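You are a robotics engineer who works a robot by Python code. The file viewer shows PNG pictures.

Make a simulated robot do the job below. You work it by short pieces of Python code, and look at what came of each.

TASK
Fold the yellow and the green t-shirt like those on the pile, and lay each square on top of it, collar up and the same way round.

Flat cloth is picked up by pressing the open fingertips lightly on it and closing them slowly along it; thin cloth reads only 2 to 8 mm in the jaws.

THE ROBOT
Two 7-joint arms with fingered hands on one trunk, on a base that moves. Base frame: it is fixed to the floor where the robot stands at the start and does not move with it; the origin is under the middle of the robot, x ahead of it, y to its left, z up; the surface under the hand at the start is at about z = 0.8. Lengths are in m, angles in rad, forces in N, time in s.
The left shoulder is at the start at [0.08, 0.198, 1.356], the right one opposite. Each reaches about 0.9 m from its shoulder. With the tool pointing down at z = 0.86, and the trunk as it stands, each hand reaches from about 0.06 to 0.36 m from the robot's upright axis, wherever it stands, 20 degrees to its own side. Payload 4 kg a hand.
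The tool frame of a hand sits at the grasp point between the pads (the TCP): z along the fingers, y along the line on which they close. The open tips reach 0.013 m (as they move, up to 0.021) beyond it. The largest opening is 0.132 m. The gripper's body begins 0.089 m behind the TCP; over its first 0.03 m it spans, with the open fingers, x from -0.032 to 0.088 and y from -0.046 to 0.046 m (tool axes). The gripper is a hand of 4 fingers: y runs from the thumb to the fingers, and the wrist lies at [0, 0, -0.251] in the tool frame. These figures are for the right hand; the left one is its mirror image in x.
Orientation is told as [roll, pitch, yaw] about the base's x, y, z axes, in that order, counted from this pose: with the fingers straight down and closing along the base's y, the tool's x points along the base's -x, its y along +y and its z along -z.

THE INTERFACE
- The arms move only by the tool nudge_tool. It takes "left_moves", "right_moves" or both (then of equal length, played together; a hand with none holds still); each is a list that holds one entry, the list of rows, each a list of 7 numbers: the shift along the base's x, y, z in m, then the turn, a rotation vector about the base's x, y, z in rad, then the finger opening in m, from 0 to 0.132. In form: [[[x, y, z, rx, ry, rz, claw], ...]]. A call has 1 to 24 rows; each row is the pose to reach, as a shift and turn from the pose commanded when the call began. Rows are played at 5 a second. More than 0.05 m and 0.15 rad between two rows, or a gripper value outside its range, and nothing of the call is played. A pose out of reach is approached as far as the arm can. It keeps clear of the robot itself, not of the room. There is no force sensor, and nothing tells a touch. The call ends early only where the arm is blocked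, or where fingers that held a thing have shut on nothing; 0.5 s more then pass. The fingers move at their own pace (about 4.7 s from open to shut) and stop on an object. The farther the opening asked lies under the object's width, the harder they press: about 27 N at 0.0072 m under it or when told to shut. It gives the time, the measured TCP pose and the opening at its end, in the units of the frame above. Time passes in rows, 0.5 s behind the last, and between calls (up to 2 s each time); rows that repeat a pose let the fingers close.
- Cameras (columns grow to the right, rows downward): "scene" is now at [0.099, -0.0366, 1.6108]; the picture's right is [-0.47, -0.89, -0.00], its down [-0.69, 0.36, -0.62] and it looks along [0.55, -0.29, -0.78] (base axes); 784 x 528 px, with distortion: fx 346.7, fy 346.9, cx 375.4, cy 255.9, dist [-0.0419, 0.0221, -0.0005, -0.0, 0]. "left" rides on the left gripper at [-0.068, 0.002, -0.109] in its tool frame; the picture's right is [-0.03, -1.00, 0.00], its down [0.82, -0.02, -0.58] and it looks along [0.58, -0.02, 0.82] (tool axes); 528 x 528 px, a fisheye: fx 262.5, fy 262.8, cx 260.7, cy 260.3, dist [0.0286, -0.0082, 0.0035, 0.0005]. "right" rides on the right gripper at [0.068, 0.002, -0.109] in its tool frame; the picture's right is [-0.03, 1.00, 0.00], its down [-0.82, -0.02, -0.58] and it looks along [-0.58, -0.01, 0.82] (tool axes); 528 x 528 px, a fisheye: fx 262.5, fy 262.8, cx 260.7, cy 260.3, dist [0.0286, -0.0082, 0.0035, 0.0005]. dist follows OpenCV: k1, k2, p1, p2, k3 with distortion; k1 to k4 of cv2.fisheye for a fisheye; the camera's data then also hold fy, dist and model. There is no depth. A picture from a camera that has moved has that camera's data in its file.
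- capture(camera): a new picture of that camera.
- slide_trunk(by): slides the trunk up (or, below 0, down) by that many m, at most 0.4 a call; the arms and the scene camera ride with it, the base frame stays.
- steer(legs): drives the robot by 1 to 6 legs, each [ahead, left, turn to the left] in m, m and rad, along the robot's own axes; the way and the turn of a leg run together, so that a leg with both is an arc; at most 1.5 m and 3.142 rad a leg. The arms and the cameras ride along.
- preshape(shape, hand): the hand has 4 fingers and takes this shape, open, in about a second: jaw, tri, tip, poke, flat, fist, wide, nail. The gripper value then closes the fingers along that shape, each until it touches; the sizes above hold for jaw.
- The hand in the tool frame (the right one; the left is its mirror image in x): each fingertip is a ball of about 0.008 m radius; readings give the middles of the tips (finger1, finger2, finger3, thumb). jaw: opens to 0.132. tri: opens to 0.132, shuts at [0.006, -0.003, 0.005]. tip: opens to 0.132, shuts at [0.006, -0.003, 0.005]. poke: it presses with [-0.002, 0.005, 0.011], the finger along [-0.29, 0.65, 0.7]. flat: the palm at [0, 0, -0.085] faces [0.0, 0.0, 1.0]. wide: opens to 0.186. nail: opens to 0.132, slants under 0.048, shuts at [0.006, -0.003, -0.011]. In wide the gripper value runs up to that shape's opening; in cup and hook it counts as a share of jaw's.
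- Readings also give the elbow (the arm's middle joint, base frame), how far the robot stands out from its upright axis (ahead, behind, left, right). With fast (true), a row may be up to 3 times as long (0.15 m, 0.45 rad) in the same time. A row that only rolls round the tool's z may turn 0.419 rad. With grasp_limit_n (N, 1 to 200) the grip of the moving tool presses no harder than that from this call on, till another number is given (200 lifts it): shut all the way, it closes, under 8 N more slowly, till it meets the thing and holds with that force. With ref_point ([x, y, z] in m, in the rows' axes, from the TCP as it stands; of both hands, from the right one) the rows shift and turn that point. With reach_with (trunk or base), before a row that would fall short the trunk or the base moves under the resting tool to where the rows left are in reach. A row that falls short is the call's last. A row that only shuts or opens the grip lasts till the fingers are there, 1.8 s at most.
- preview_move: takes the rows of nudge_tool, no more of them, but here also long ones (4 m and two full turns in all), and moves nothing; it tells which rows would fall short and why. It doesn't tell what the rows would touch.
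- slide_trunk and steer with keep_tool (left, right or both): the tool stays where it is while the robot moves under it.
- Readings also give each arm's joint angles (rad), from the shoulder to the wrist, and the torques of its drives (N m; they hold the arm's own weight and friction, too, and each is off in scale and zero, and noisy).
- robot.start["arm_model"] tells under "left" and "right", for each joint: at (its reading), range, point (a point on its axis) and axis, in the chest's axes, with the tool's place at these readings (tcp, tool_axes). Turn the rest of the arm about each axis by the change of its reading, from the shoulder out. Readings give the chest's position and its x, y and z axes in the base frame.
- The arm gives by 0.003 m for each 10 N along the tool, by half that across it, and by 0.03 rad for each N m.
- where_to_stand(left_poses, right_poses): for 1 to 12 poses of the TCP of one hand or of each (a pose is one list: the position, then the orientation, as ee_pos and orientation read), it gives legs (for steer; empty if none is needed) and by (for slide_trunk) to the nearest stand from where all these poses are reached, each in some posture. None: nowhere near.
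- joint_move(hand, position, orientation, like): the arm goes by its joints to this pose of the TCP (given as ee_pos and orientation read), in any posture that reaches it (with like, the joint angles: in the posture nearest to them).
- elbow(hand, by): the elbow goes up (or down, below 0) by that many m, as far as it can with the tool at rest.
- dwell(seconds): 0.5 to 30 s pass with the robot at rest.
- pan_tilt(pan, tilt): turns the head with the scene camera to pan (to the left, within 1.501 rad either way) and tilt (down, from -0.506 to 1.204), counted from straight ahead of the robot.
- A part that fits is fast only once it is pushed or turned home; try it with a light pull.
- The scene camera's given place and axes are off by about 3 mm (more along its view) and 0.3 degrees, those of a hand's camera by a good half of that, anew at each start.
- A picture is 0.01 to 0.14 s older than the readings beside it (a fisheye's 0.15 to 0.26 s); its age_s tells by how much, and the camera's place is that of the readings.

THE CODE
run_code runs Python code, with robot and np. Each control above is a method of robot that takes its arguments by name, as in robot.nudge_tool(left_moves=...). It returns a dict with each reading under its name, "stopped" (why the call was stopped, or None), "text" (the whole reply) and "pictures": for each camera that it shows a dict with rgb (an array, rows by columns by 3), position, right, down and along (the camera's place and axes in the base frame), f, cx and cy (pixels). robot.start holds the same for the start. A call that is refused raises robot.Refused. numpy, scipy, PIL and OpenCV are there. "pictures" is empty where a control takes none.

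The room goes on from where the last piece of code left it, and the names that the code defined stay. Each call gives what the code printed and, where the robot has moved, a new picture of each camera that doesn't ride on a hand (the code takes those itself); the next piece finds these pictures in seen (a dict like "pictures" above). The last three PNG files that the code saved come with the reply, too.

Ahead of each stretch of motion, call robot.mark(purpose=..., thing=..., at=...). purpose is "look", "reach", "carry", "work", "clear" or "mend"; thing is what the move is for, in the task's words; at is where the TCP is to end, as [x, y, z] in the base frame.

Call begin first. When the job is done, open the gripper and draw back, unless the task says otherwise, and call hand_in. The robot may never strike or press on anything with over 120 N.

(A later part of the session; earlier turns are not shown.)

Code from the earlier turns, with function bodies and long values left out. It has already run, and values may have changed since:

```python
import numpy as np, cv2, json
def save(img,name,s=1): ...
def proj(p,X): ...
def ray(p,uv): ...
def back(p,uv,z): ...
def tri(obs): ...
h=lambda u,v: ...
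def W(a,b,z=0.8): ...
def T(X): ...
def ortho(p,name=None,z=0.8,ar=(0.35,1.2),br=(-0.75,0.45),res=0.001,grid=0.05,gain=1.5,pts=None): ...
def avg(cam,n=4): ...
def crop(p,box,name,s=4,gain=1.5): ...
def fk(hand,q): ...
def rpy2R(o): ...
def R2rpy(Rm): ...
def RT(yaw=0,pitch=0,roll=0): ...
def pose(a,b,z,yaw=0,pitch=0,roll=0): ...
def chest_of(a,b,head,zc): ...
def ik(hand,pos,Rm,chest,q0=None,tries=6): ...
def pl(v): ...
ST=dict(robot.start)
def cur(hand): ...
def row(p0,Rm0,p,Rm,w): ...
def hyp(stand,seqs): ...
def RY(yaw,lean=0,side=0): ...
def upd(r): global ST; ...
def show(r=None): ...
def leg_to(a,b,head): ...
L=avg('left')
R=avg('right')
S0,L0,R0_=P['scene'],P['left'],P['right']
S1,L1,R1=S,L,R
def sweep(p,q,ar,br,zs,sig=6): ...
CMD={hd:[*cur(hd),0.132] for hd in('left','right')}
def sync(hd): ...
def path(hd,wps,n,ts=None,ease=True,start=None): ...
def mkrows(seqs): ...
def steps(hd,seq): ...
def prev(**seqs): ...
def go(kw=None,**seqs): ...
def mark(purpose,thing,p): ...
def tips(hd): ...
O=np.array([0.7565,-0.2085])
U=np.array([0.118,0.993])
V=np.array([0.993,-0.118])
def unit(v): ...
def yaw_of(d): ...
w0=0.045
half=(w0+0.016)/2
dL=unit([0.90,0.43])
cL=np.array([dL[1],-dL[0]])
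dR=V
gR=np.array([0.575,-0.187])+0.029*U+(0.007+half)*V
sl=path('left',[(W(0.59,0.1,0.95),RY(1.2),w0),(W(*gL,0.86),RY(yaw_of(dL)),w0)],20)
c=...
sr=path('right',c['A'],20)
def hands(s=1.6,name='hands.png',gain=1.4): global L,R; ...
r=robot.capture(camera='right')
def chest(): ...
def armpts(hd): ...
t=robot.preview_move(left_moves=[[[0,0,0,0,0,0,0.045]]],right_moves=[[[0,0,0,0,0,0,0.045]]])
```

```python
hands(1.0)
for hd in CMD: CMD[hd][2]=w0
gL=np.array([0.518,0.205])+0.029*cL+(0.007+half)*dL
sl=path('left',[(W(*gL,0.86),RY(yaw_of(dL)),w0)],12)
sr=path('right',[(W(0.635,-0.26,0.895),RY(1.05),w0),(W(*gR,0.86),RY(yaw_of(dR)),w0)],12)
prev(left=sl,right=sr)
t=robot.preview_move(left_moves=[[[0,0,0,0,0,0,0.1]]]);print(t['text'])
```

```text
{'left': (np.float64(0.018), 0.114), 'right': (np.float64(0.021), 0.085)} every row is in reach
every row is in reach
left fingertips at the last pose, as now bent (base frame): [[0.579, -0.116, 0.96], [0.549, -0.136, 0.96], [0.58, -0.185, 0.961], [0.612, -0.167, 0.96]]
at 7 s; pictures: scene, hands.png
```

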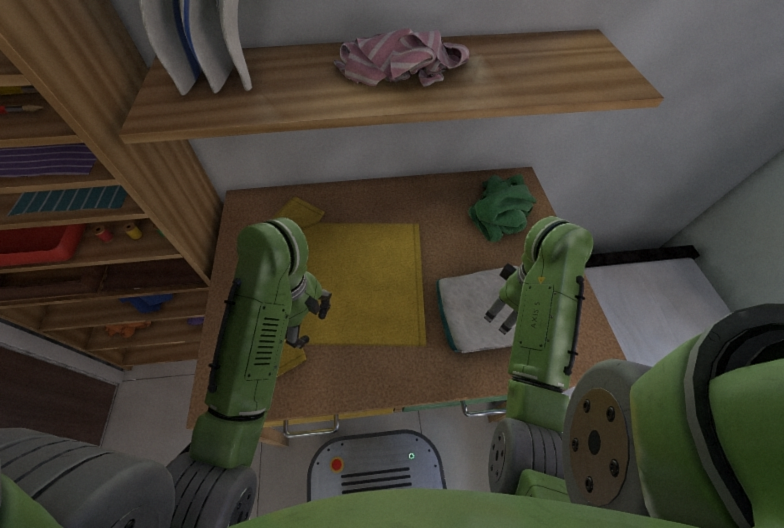

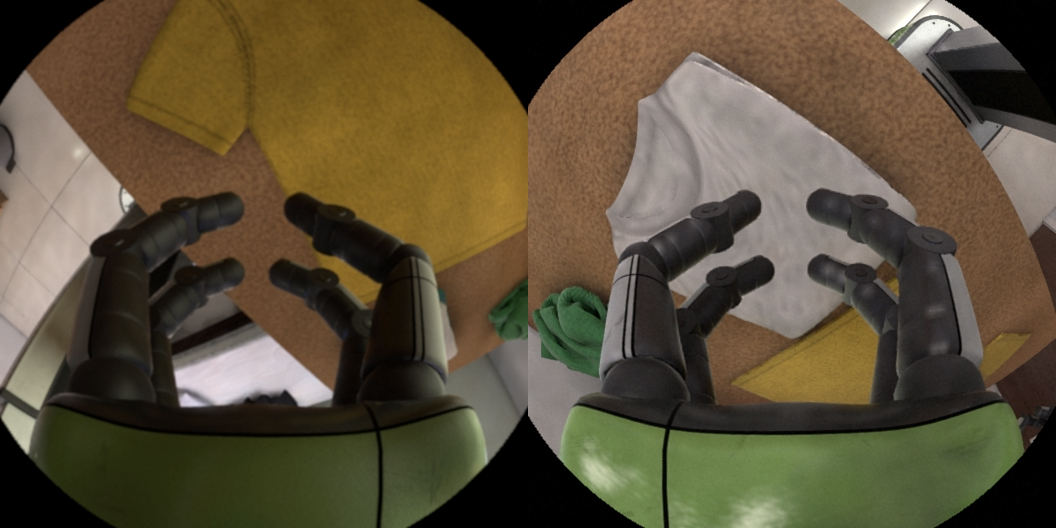

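```python
mark('reach','yellow t-shirt',W(*gR,0.86))
go(left=sl,right=sr);show()
print(ST['left_fingertips'],ST['right_fingertips'])
hands()
ortho(L,'o1.png',z=0.803,ar=(0.46,0.70),br=(0.05,0.33),res=0.0004,grid=0.02,gain=1.8,pts=tips('left'))
ortho(R,'o2.png',z=0.803,ar=(0.5,0.74),br=(-0.28,0.0),res=0.0004,grid=0.02,gain=1.5,pts=tips('right'));
```

```text
t=10.0 stop=None base a,b,head=[ 0.223 -0.031 -0.007] chest z=1.351
 left tcp=[0.5642 0.1957 0.8603] rpy=[-0.003 -0.004  2.017] w=0.0447 elbow=[0.262 0.157 1.067]
   q=[0.129, -0.731, 0.909, 1.656, 2.285, 2.318, -0.531] tau=[1.28, 4.14, 11.03, 5.56, 0.12, -0.15, -0.08]
 right tcp=[ 0.6156 -0.1613  0.8595] rpy=[-0.002  0.002  1.453] w=0.0460 elbow=[ 0.316 -0.229  1.085]
   q=[-0.234, -0.637, 1.129, 1.283, 2.353, 2.215, -0.443] tau=[1.02, 8.69, 8.96, 4.89, 0.05, 0.22, 0.0]

[[-0.0185, 0.0297, 0.0049], [0.018, 0.0302, 0.005], [0.0181, -0.0307, 0.0053], [-0.0178, -0.0298, 0.0051]] [[0.0175, 0.0307, 0.0046], [-0.0179, 0.0305, 0.0051], [-0.0182, -0.0306, 0.0049], [0.0184, -0.0309, 0.0047]]
at 10 s; pictures: scene, hands.png, o1.png, o2.png
```

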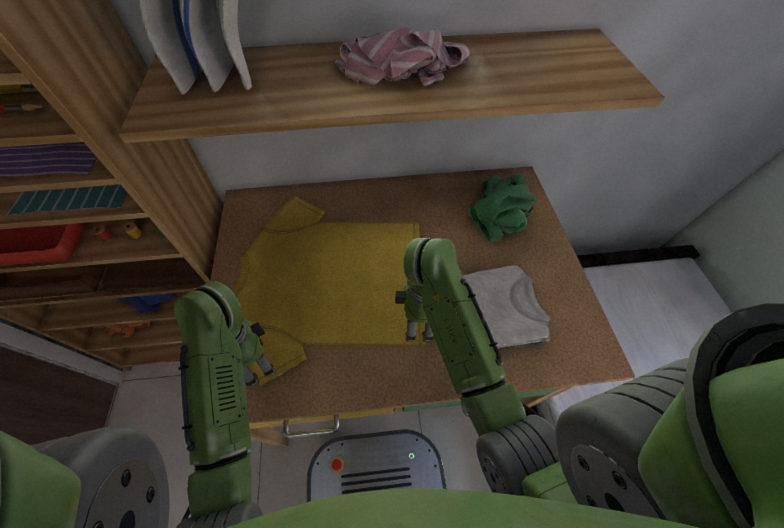

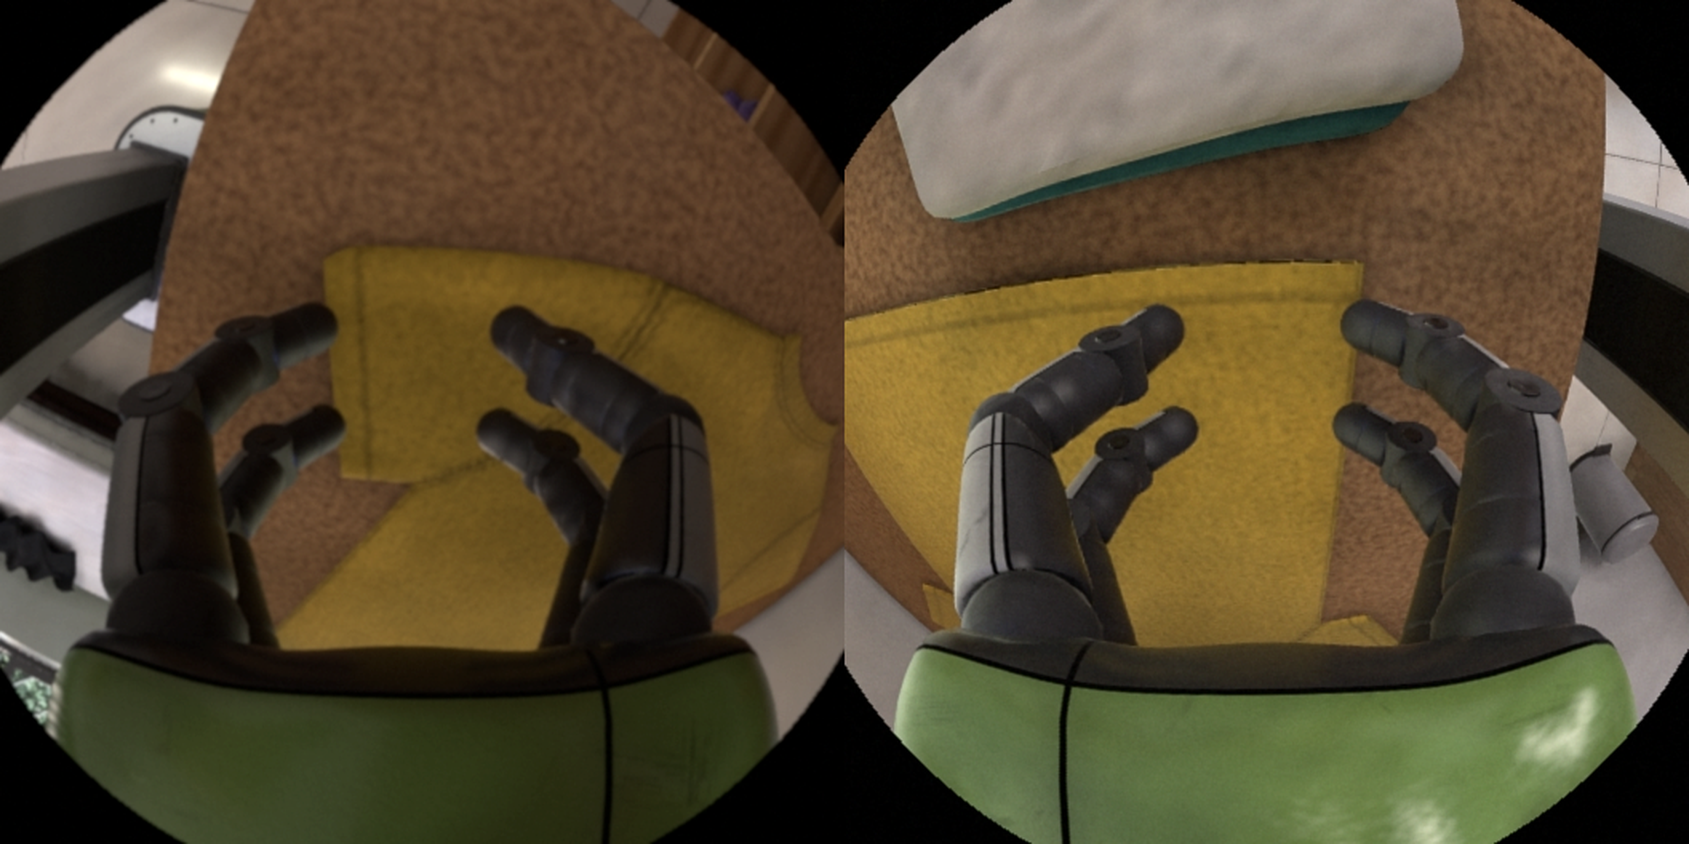

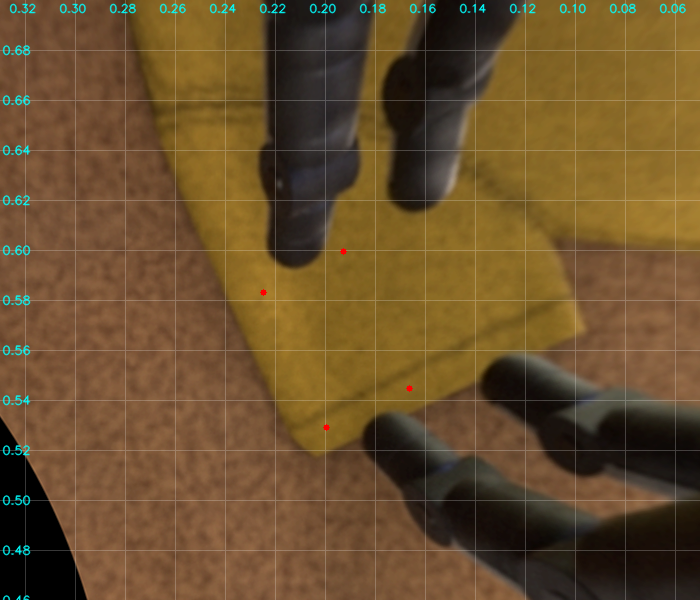

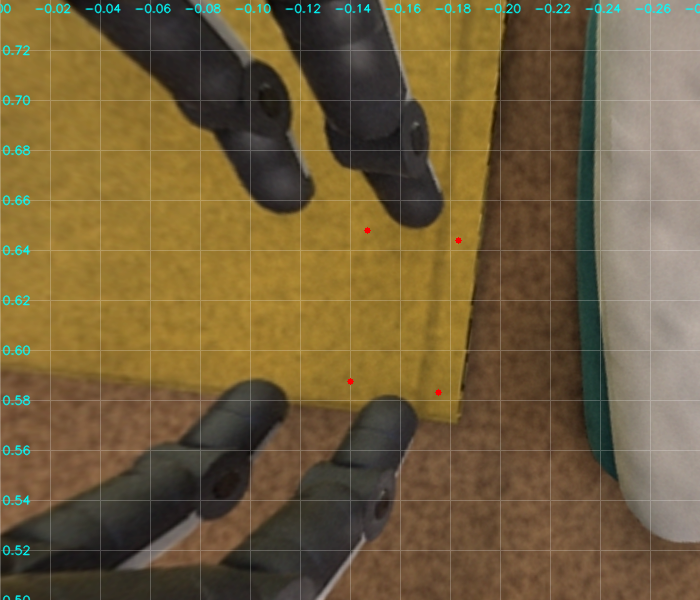

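```python
gR=gR+np.array([-0.003,0.003]); gL=gL+np.array([0.0,-0.001])
RL,RR=RY(yaw_of(dL)),RY(yaw_of(dR))
mark('reach','yellow t-shirt',W(*gR,0.8145))
go(left=[(W(*gL,z),RL,w0) for z in(0.845,0.83,0.821,0.817,0.8145)],right=[(W(*gR,z),RR,w0) for z in(0.845,0.83,0.821,0.817,0.8145)]);show()
print(ST['left_fingertips'],ST['right_fingertips']);print(np.round(tips('left'),4),np.round(tips('right'),4))
hands()
```

```text
t=11.5 stop=None base a,b,head=[ 0.223 -0.031 -0.007] chest z=1.351
 left tcp=[0.5639 0.1952 0.816 ] rpy=[-0.003 -0.004  2.015] w=0.0449 elbow=[0.259 0.157 1.055]
   q=[0.127, -0.661, 0.766, 1.623, 2.396, 2.142, -0.419] tau=[0.58, 3.59, 9.55, 4.59, 0.12, -0.17, -0.01]
 right tcp=[ 0.6127 -0.1585  0.8159] rpy=[-0.005  0.     1.452] w=0.0460 elbow=[ 0.313 -0.231  1.071]
   q=[-0.243, -0.583, 0.991, 1.269, 2.447, 2.059, -0.339] tau=[0.97, 5.49, 7.01, 3.97, 0.12, 0.16, 0.08]

[[-0.0185, 0.0297, 0.0049], [0.018, 0.0302, 0.005], [0.0181, -0.0307, 0.0053], [-0.0178, -0.0298, 0.0051]] [[0.0175, 0.0307, 0.0046], [-0.0179, 0.0305, 0.0051], [-0.0182, -0.0306, 0.0049], [0.0184, -0.0309, 0.0047]]
[[0.5292 0.1992 0.8111]
 [0.5444 0.166  0.8108]
 [0.5994 0.1921 0.8107]
 [0.5832 0.2241 0.8111]] [[ 0.5802 -0.1723  0.8111]
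 [ 0.5846 -0.1371  0.8106]
 [ 0.6453 -0.1441  0.8112]
 [ 0.6412 -0.1805  0.8114]]
at 12 s; pictures: scene, hands.png
```

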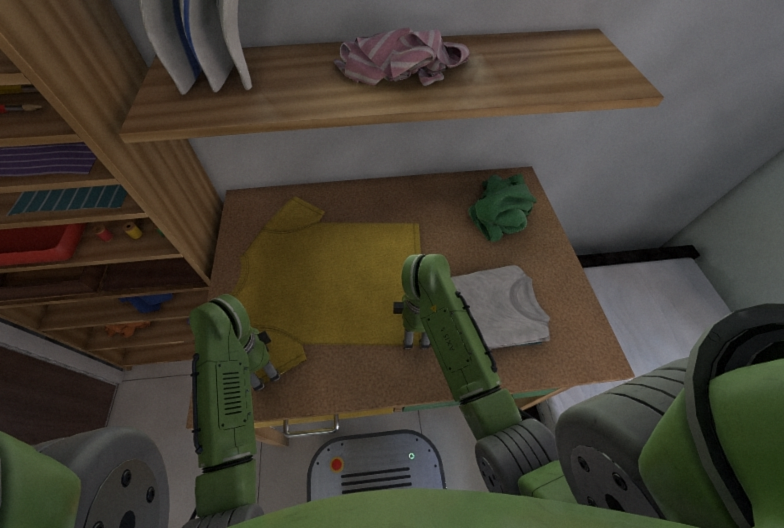

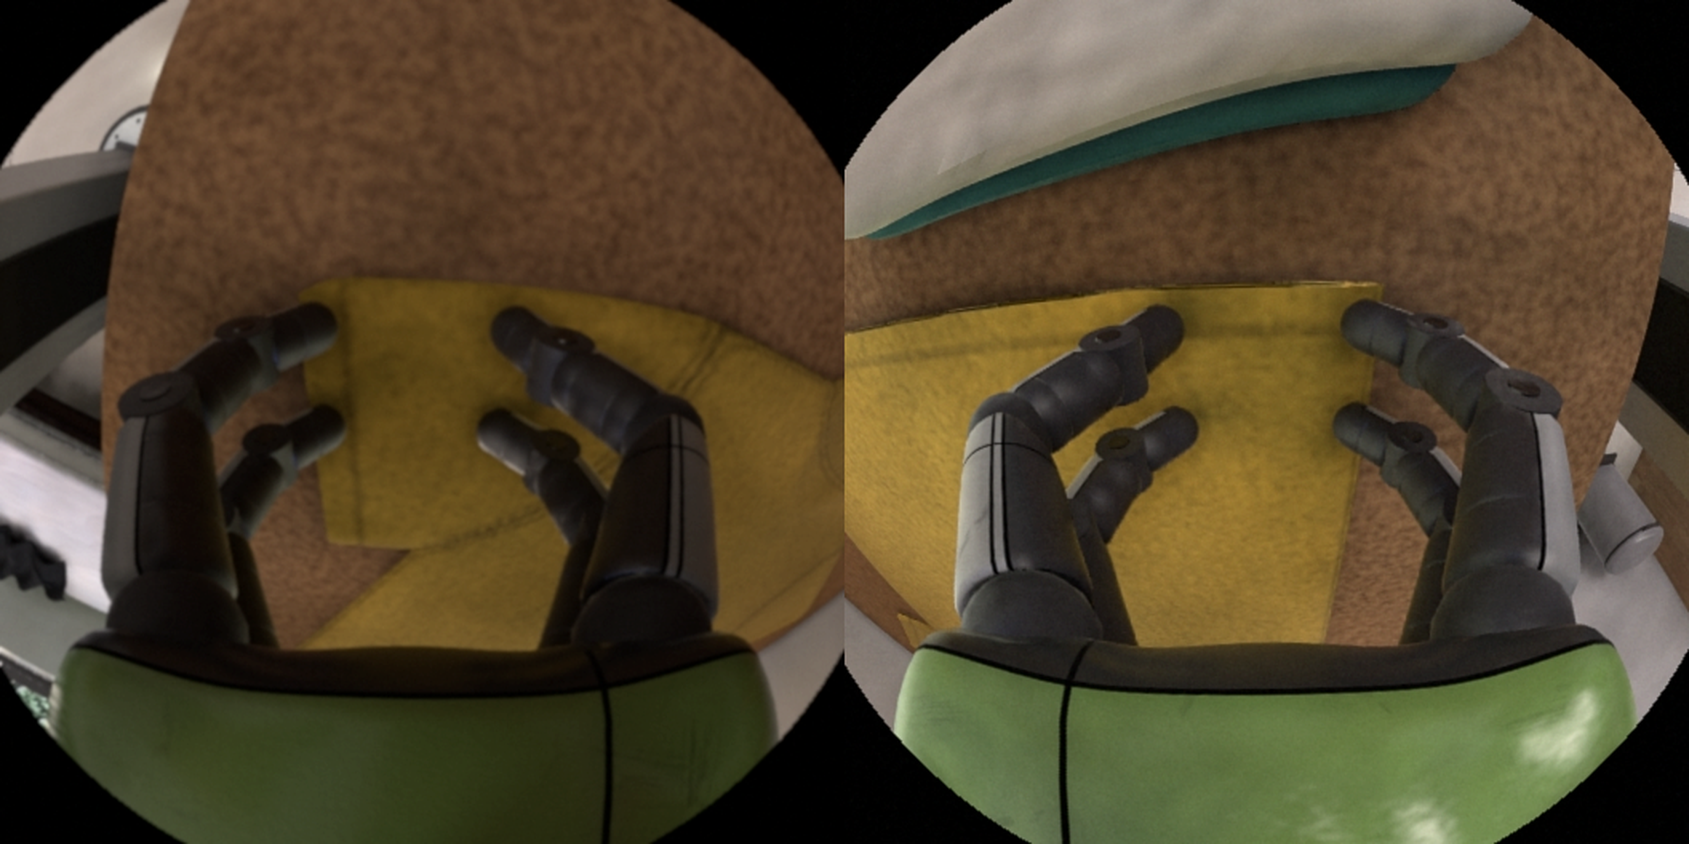

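```python
def pinch(g,d,Rm,w0,z,n=10,hold=3,k=1.0):
    "close from w0 with the tips on side d standing still (k=1) or about the middle (k=0)"
    out=[]
    for i in range(1,n+1):
        w=w0*(1-i/n); out.append((W(*(g+k*d*(w0-max(w,0.004))/2),z),Rm,w))
    return out+[out[-1]]*hold
mark('work','yellow t-shirt',W(*(gR+dR*0.02),0.813))
go(left=pinch(gL,dL,RL,w0,0.813,hold=1),right=pinch(gR,dR,RR,w0,0.813,hold=1));show()
print(ST['left_fingertips'],ST['right_fingertips'])
hands()
```

```text
t=14.3 stop=None base a,b,head=[ 0.223 -0.031 -0.007] chest z=1.351
 left tcp=[0.5823 0.2036 0.8141] rpy=[-0.003 -0.005  2.015] w=0.0123 elbow=[0.278 0.158 1.052]
   q=[0.148, -0.597, 0.766, 1.562, 2.391, 2.147, -0.443] tau=[0.81, 4.34, 10.84, 5.36, -0.14, -0.36, -0.05]
 right tcp=[ 0.6321 -0.1608  0.8138] rpy=[-0.002  0.002  1.453] w=0.0134 elbow=[ 0.331 -0.227  1.07 ]
   q=[-0.222, -0.506, 0.974, 1.206, 2.447, 2.056, -0.358] tau=[0.6, 8.93, 8.04, 4.17, -0.09, -0.2, 0.07]

[[-0.0185, 0.0055, 0.0011], [0.0175, 0.0062, 0.0024], [0.0172, -0.0076, 0.002], [-0.0182, -0.0072, 0.001]] [[0.018, 0.0082, 0.0022], [-0.0182, 0.0086, 0.0014], [-0.0181, -0.0067, 0.0023], [0.0185, -0.0081, 0.0022]]
at 15 s; pictures: scene, hands.png
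```

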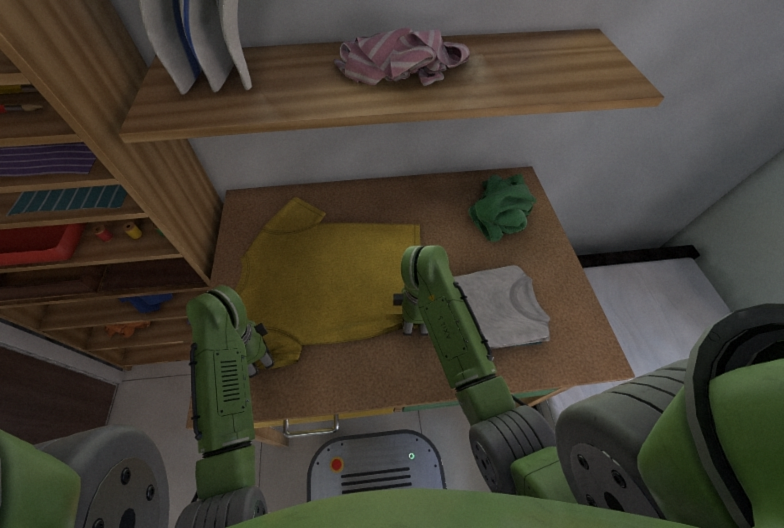

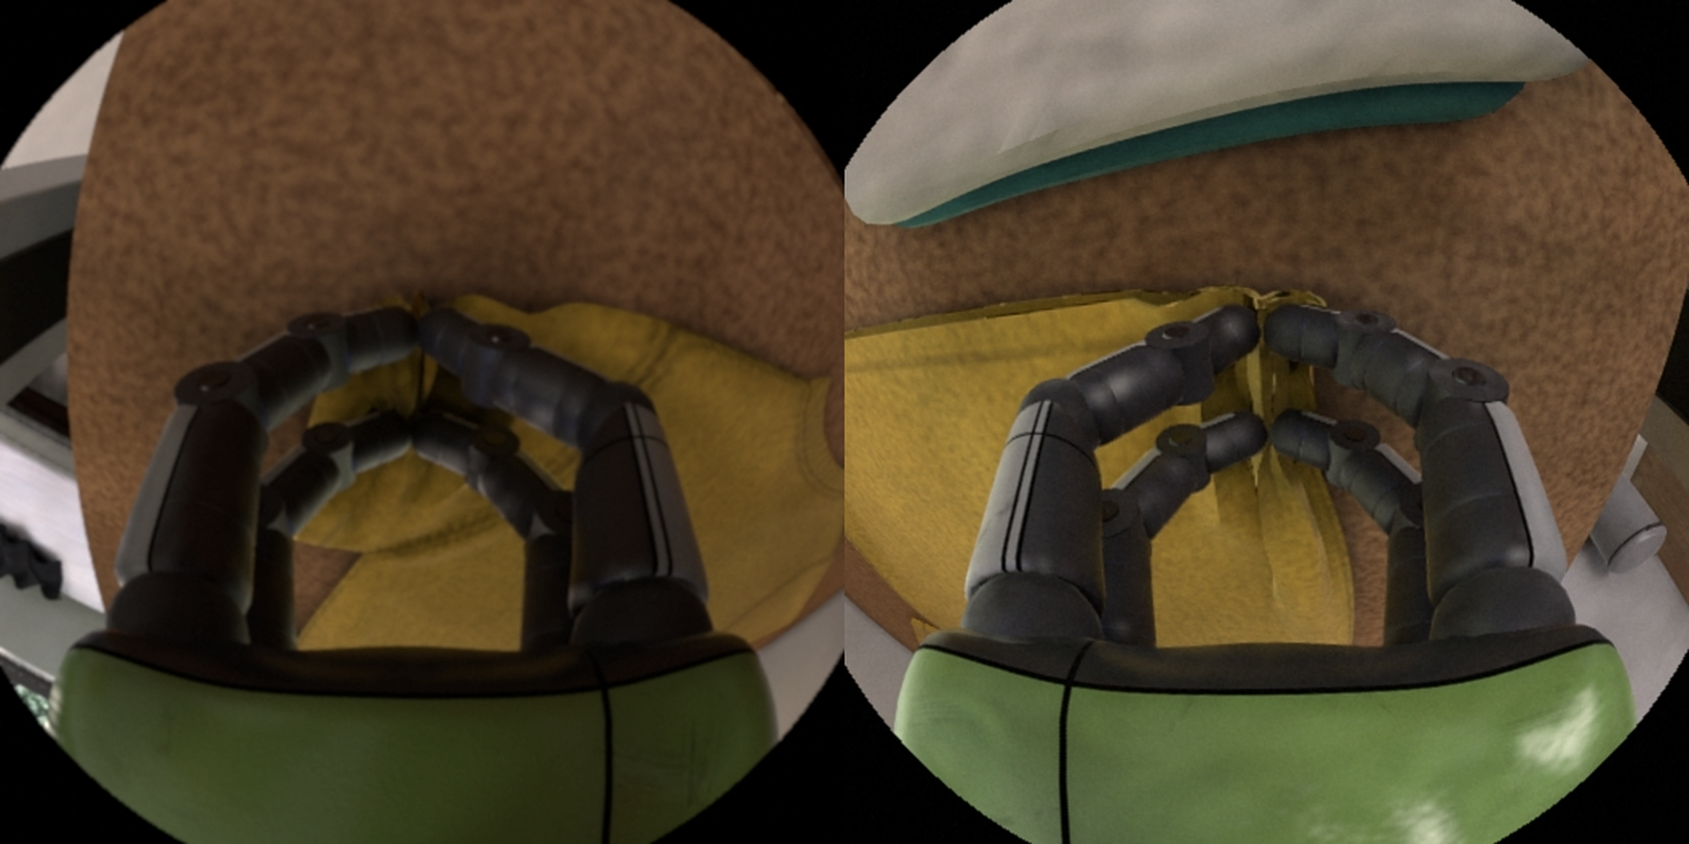

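```python
for nm,o in {'FL top':[(S0,h(367,228)),(S1,(121,135))],'FL bot':[(S0,h(371,245)),(S1,(124,145))],'FR top':[(S0,h(1214,178)),(S1,(661,98))],'FR bot':[(S0,h(1211,191)),(S1,(659,106))],'BR':[(S0,h(1118,91)),(S1,(598,31))]}.items():
    X,e=tri(o);print(nm,np.round(T(X),3),e)
print(proj(S1,W(0.6152,-0.0521,1.2496)[None]))
def SH(al,la,z): q=O+al*U+la*V; return W(q[0],q[1],z)
def toSH(p): q=T(p); return np.array([(q[:2]-O)@U,(q[:2]-O)@V,q[2]])
def arc(al0,al1,la0,la1,z0,z1,H,y0,y1,n,w=0.0,lean0=0,lean1=0):
    out=[]
    for s in np.arange(1,n+1)/n:
        e=0.6*s+0.4*(0.5-0.5*np.cos(np.pi*s)); c=0.5-0.5*np.cos(np.pi*e)
        out.append((SH(al0+(al1-al0)*c,la0+(la1-la0)*c,z0+(z1-z0)*c+H*np.sin(np.pi*e)),RY(y0+(y1-y0)*e),w))
    return out
pl_,pr_=toSH(CMD['left'][0]),toSH(CMD['right'][0]);print(pl_,pr_)
YV=yaw_of(V)
fl=arc(pl_[0],pl_[0]-0.004,pl_[1],0.02,0.813,0.824,0.098,yaw_of(dL),2*YV-yaw_of(dL),18)
fr=arc(pr_[0],pr_[0],pr_[1],-0.066,0.813,0.824,0.022,YV,YV,18)
if prev(left=fl,right=fr):
    mark('work','yellow t-shirt',fl[10][0])
    go(left=fl[:11],right=fr[:11]);show();hands()
```

```text
FL top [0.877 0.351 1.211] [array([-0.2, -0.1]), array([0.2, 0.1])]
FL bot [0.867 0.351 1.197] [array([-0.5, -0.4]), array([0.6, 0.4])]
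FR top [ 0.866 -0.644  1.221] [array([ 0.1, -0.1]), array([-0.2,  0.1])]
FR bot [ 0.856 -0.641  1.211] [array([ 0.4, -0.3]), array([-0.6,  0.3])]
BR [ 1.12  -0.638  1.225] [array([-0.1,  0.1]), array([ 0.1, -0.1])]
[[359.1050062  216.94843711]]
[ 0.38796527 -0.22098658  0.813     ] [ 0.03155672 -0.12810107  0.813     ]
{'left': (np.float64(0.026), 0.077), 'right': (np.float64(0.007), 0.0)} every row is in reach
t=17.9 stop=None base a,b,head=[ 0.223 -0.031 -0.007] chest z=1.353
 left tcp=[0.7515 0.1813 0.9095] rpy=[-0.002  0.     1.302] w=0.0092 elbow=[0.447 0.169 1.102]
   q=[0.047, -0.061, 0.911, 1.035, 2.227, 2.405, -1.223] tau=[0.91, 12.04, 14.54, 5.82, 0.05, -0.14, -0.06]
 right tcp=[ 0.677  -0.1663  0.8403] rpy=[-0.002  0.002  1.453] w=0.0130 elbow=[ 0.372 -0.221  1.084]
   q=[-0.183, -0.375, 1.014, 1.079, 2.41, 2.122, -0.436] tau=[0.87, 11.45, 8.81, 4.77, 0.03, 0.18, 0.0]
at 20 s; pictures: scene, hands.png
```

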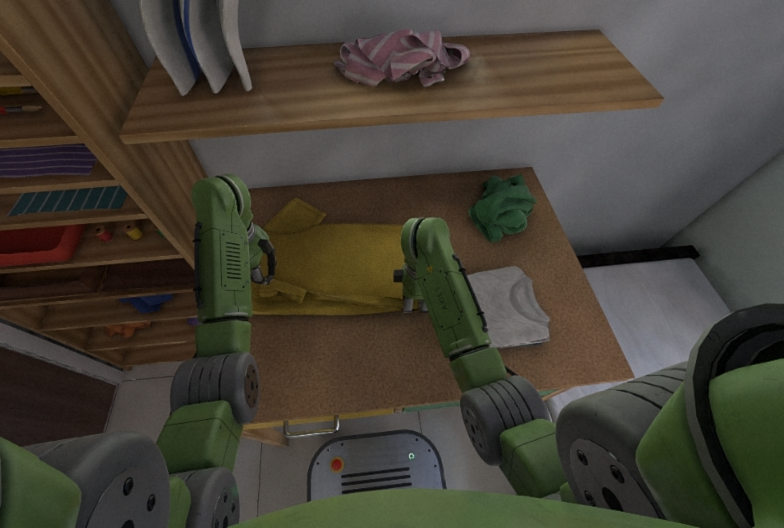

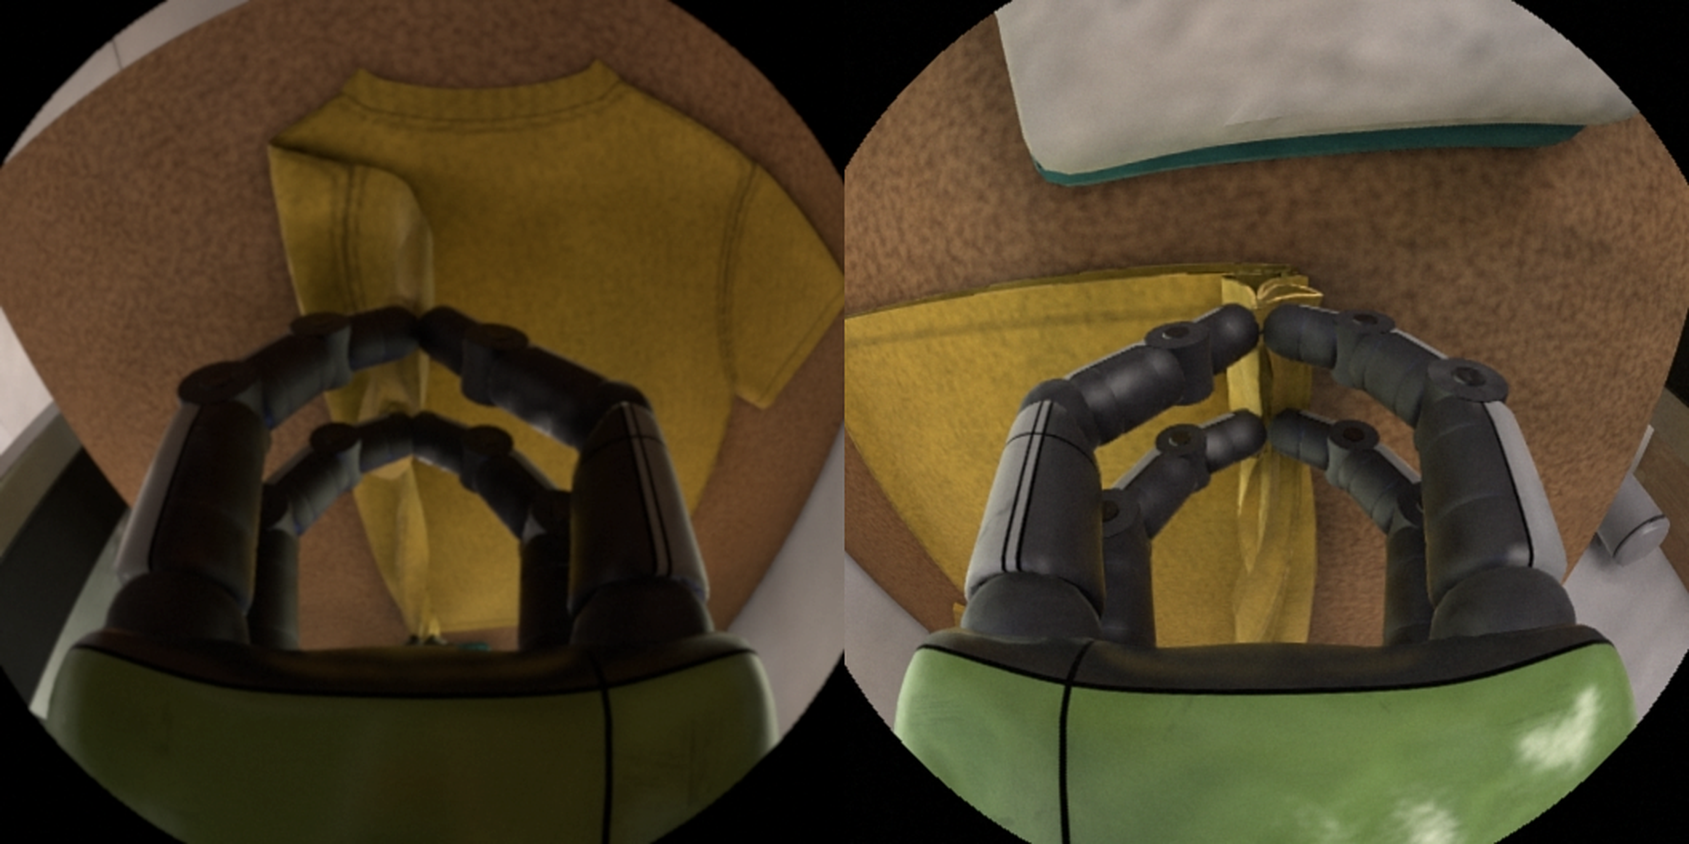

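```python
S=avg('scene');L=avg('left');R=avg('right')
crop(S,(200,180,460,340),'c1.png',5,1.9)
crop(L,(130,40,400,420),'c2.png',3,2.6)
ortho(S,'o1.png',z=0.805,ar=(0.5,1.12),br=(-0.3,0.35),res=0.0007,grid=0.05,gain=1.8);
print(ST['left_fingertips'],ST['right_fingertips'])
```

```text
[[-0.0185, 0.0054, 0.0019], [0.0177, 0.0035, 0.0015], [0.0178, -0.005, 0.0021], [-0.0178, -0.0082, 0.0033]] [[0.018, 0.0082, 0.0022], [-0.0182, 0.0086, 0.0014], [-0.0181, -0.0067, 0.0023], [0.0185, -0.0081, 0.0022]]
at 20 s; pictures: c1.png, c2.png, o1.png
```

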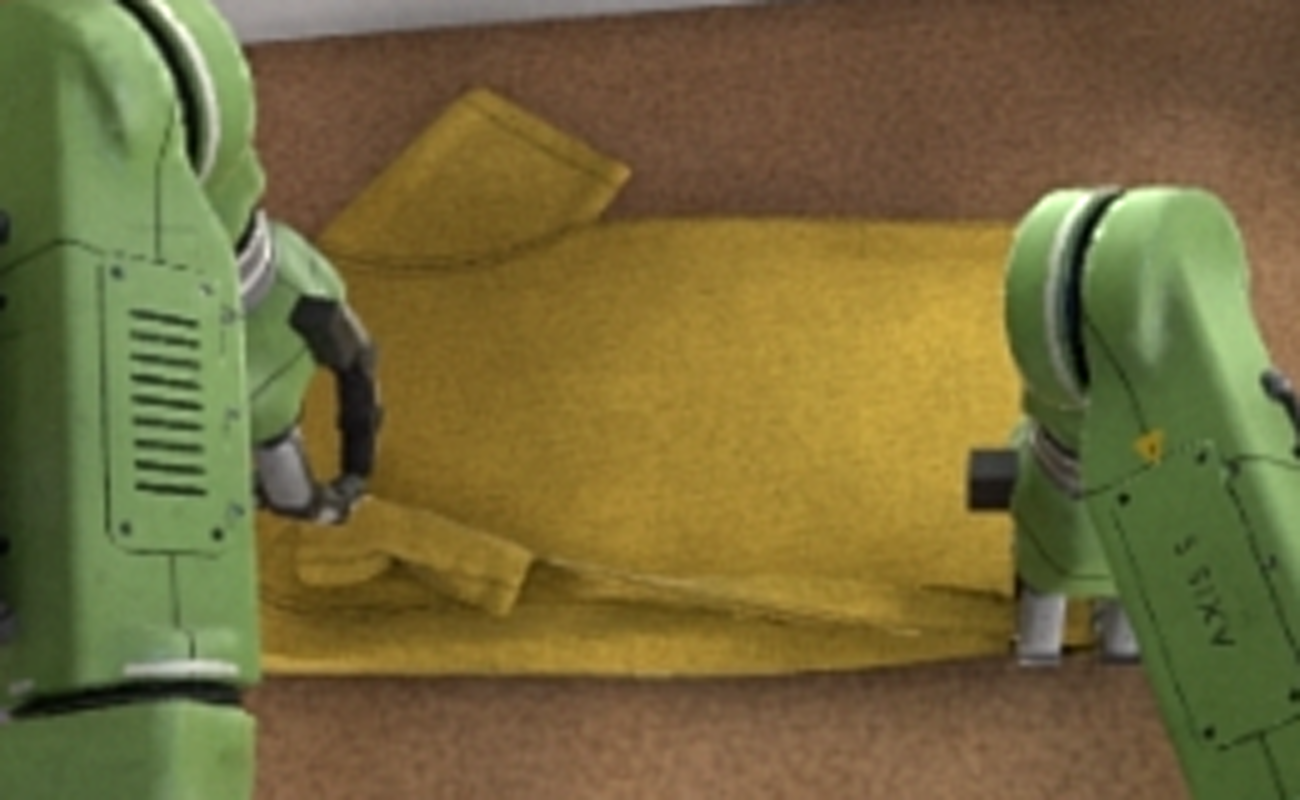

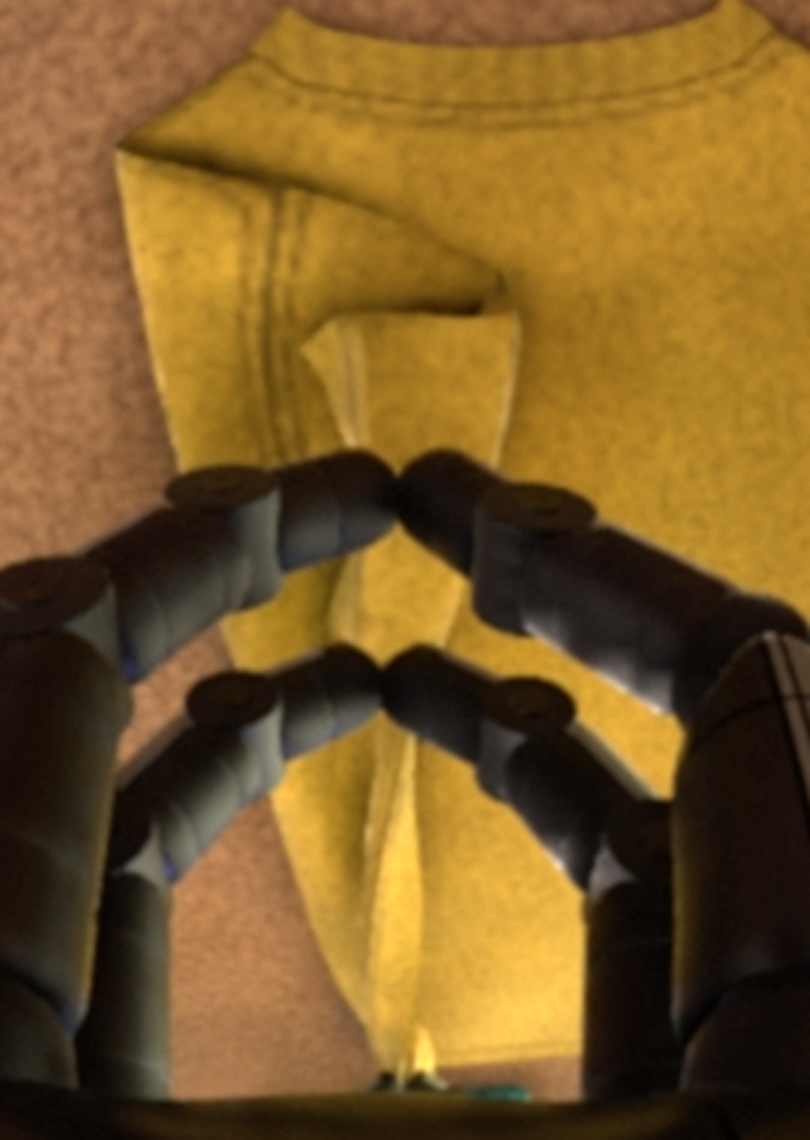

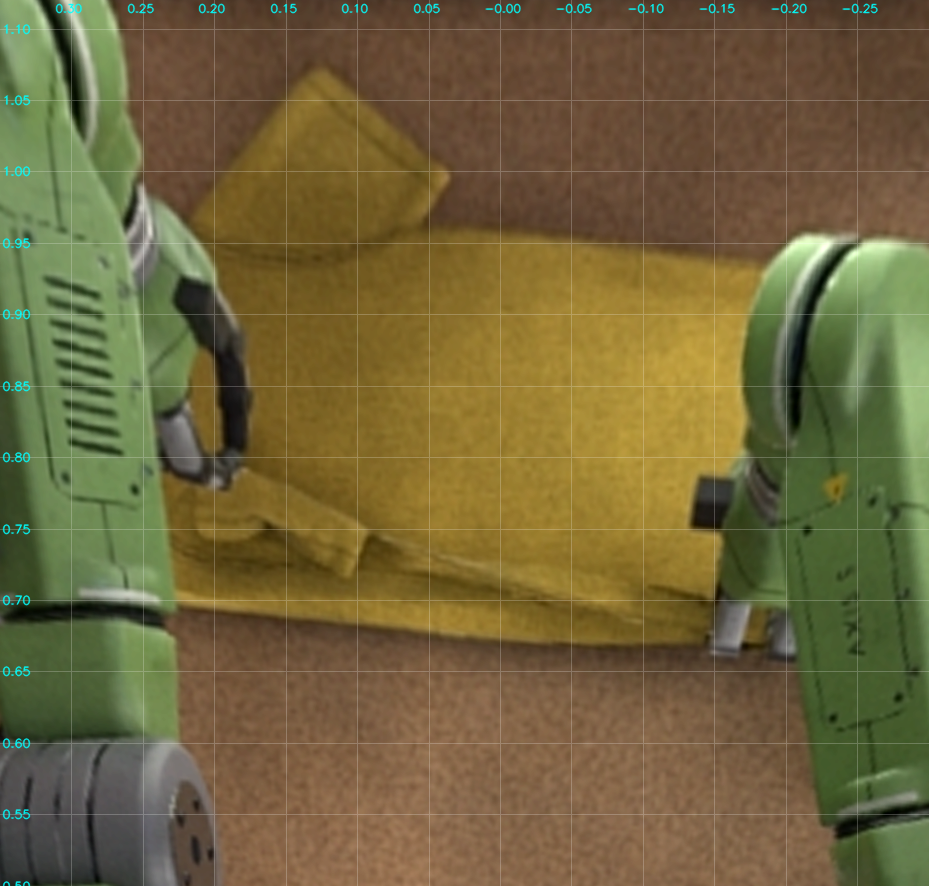

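```python
crop(R,(170,140,350,400),'c1.png',4.5,1.6)
ortho(L,'o1.png',z=0.806,ar=(0.64,1.1),br=(0.0,0.33),res=0.0005,grid=0.02,gain=2.4);
t=robot.preview_move(left_moves=[[[0,0,0,0,0,0,0.0]]],right_moves=[[[0,0,0,0,0,0,0.0]]]);print(t['text'])
```

```text
every row is in reach
left fingertips at the last pose, as now bent (base frame): [[0.771, -0.087, 0.905], [0.748, -0.115, 0.904], [0.76, -0.124, 0.904], [0.782, -0.095, 0.905]]
right fingertips at the last pose, as now bent (base frame): [[0.553, -0.413, 0.839], [0.569, -0.381, 0.839], [0.583, -0.389, 0.839], [0.567, -0.421, 0.839]]
at 20 s; pictures: scene, c1.png, o1.png
```

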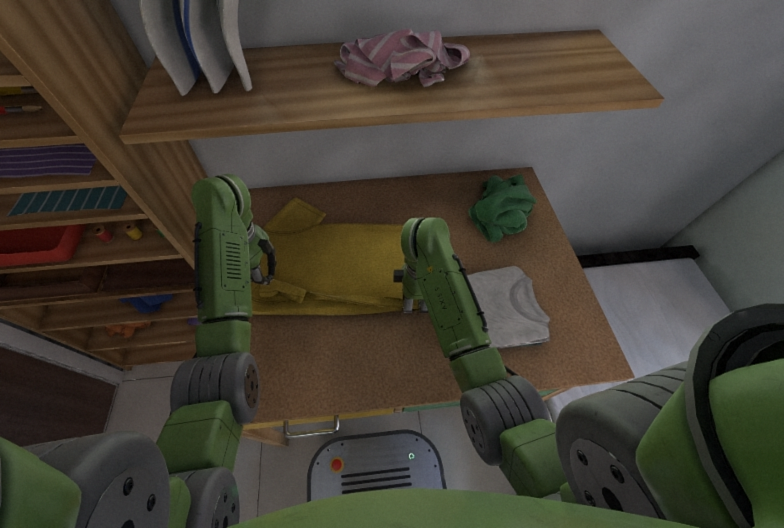

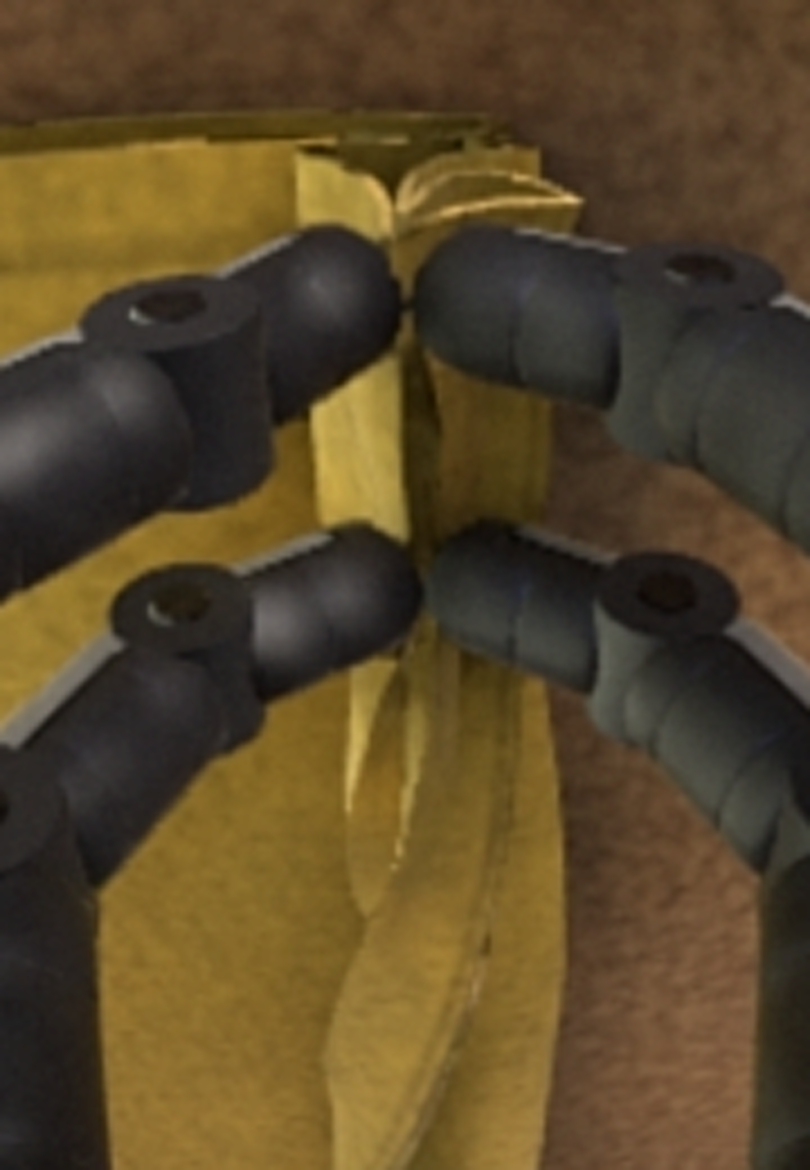

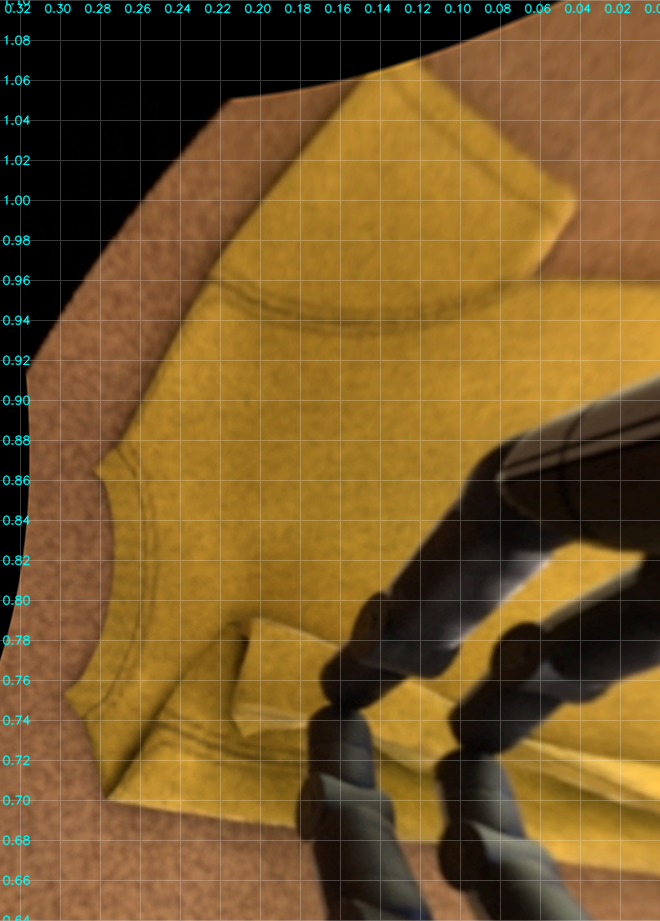

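```python
print('fold at hem',toSH(back(R,[(170+540/4.5,140+150/4.5)],0.806)[0]),toSH(back(R,[(170+565/4.5,140+1000/4.5)],0.806)[0]))
ds=unit([0.95,-0.3]); c0=np.array([0.748,0.168]); Rs_=RY(yaw_of(ds))
sl=path('left',[(W(*c0,0.85),Rs_,0.006),(W(*c0,0.8205),Rs_,0.006)],9)
al=pr_[0]
sr=path('right',[(SH(al,-0.062,0.834),RR,0),(SH(al,-0.052,0.821),RR,0)],9)
if prev(left=sl,right=sr):
    mark('mend','yellow t-shirt',sl[-1][0])
    go(left=sl,right=sr);show();hands()
    print(ST['left_fingertips'],ST['right_fingertips'])
```

```text
fold at hem [ 0.00599936 -0.10169332  0.806     ] [ 0.19076788 -0.11508974  0.806     ]
{'left': (np.float64(0.013), 0.007), 'right': (np.float64(0.005), 0.0)} every row is in reach
left off by [0.0024 0.0116 0.0849]
right off by [-0.0301  0.0047  0.0197]
STOPPED clock: 20.6
left_ee_pos: [0.7643, -0.1062, 0.9054]
left_orientation: [0.0, 0.0, 0.922]
left_width: 0.0
left_shape: jaw
left_fingertips: [[-0.0167, 0.005, 0.0049], [0.0181, 0.0065, 0.0057], [0.0181, -0.0056, 0.005], [-0.0179, -0.0068, 0.0051]]
left_joint angles: [0.044, -0.061, 0.901, 1.038, 2.236, 2.393, -1.218]
left_joint torques: [0.6, 12.85, 14.49, 5.49, 0.15, -0.12, -0.08]
left_elbow: [0.477, -0.006, 1.1]
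right_ee_pos: [0.5712, -0.4021, 0.8407]
right_orientation: [-0.002, 0.002, 1.08]
right_width: 0.013
right_shape: jaw
right_fingertips: [[0.018, 0.0082, 0.0022], [-0.0182, 0.0086, 0.0014], [-0.0181, -0.0067, 0.0023], [0.0185, -0.0081, 0.0022]]
right_joint angles: [-0.182, -0.368, 1.012, 1.073, 2.409, 2.124, -0.436]
right_joint torques: [0.62, 12.11, 9.0, 4.93, 0.04, 0.05, 0.0]
right_elbow: [0.268, -0.341, 1.084]
left joints allow a turn about the tool's z of: [1.92, -4.538]
right joints allow a turn about the tool's z of: [3.491, -2.618]
trunk travel left (down, up): [-0.763, 0.077]
robot x, y, heading: [0.1968, -0.1098, -0.38]
stands out: [0.58, 0.28, 0.31, 0.28]
chest position: [0.2011, -0.1152, 1.3532]
chest axes: [[0.9291, -0.3699, -0.0021], [0.3699, 0.9291, -0.0002], [0.002, -0.0006, 1.0]]
head pan, tilt: [-0.099, 1.0]
stopped in row 1 (left hand): the held thing left the tool; the commanded pose is now the measured one
t=20.6 stop=stopped in row 1 (left hand): the held thing left the tool; the commanded pose is now the measured one base a,b,head=[ 0.223 -0.031 -0.007] chest z=1.353
 left tcp=[0.7504 0.1796 0.9054] rpy=[0.    0.    1.295] w=0.0000 elbow=[0.446 0.168 1.1  ]
   q=[0.044, -0.061, 0.901, 1.038, 2.236, 2.393, -1.218] tau=[0.6, 12.85, 14.49, 5.49, 0.15, -0.12, -0.08]
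 right tcp=[ 0.6785 -0.1663  0.8407] rpy=[-0.002  0.002  1.453] w=0.0130 elbow=[ 0.374 -0.22   1.084]
   q=[-0.182, -0.368, 1.012, 1.073, 2.409, 2.124, -0.436] tau=[0.62, 12.11, 9.0, 4.93, 0.04, 0.05, 0.0]

[[-0.0167, 0.005, 0.0049], [0.0181, 0.0065, 0.0057], [0.0181, -0.0056, 0.005], [-0.0179, -0.0068, 0.0051]] [[0.018, 0.0082, 0.0022], [-0.0182, 0.0086, 0.0014], [-0.0181, -0.0067, 0.0023], [0.0185, -0.0081, 0.0022]]
at 21 s; pictures: scene, hands.png
```

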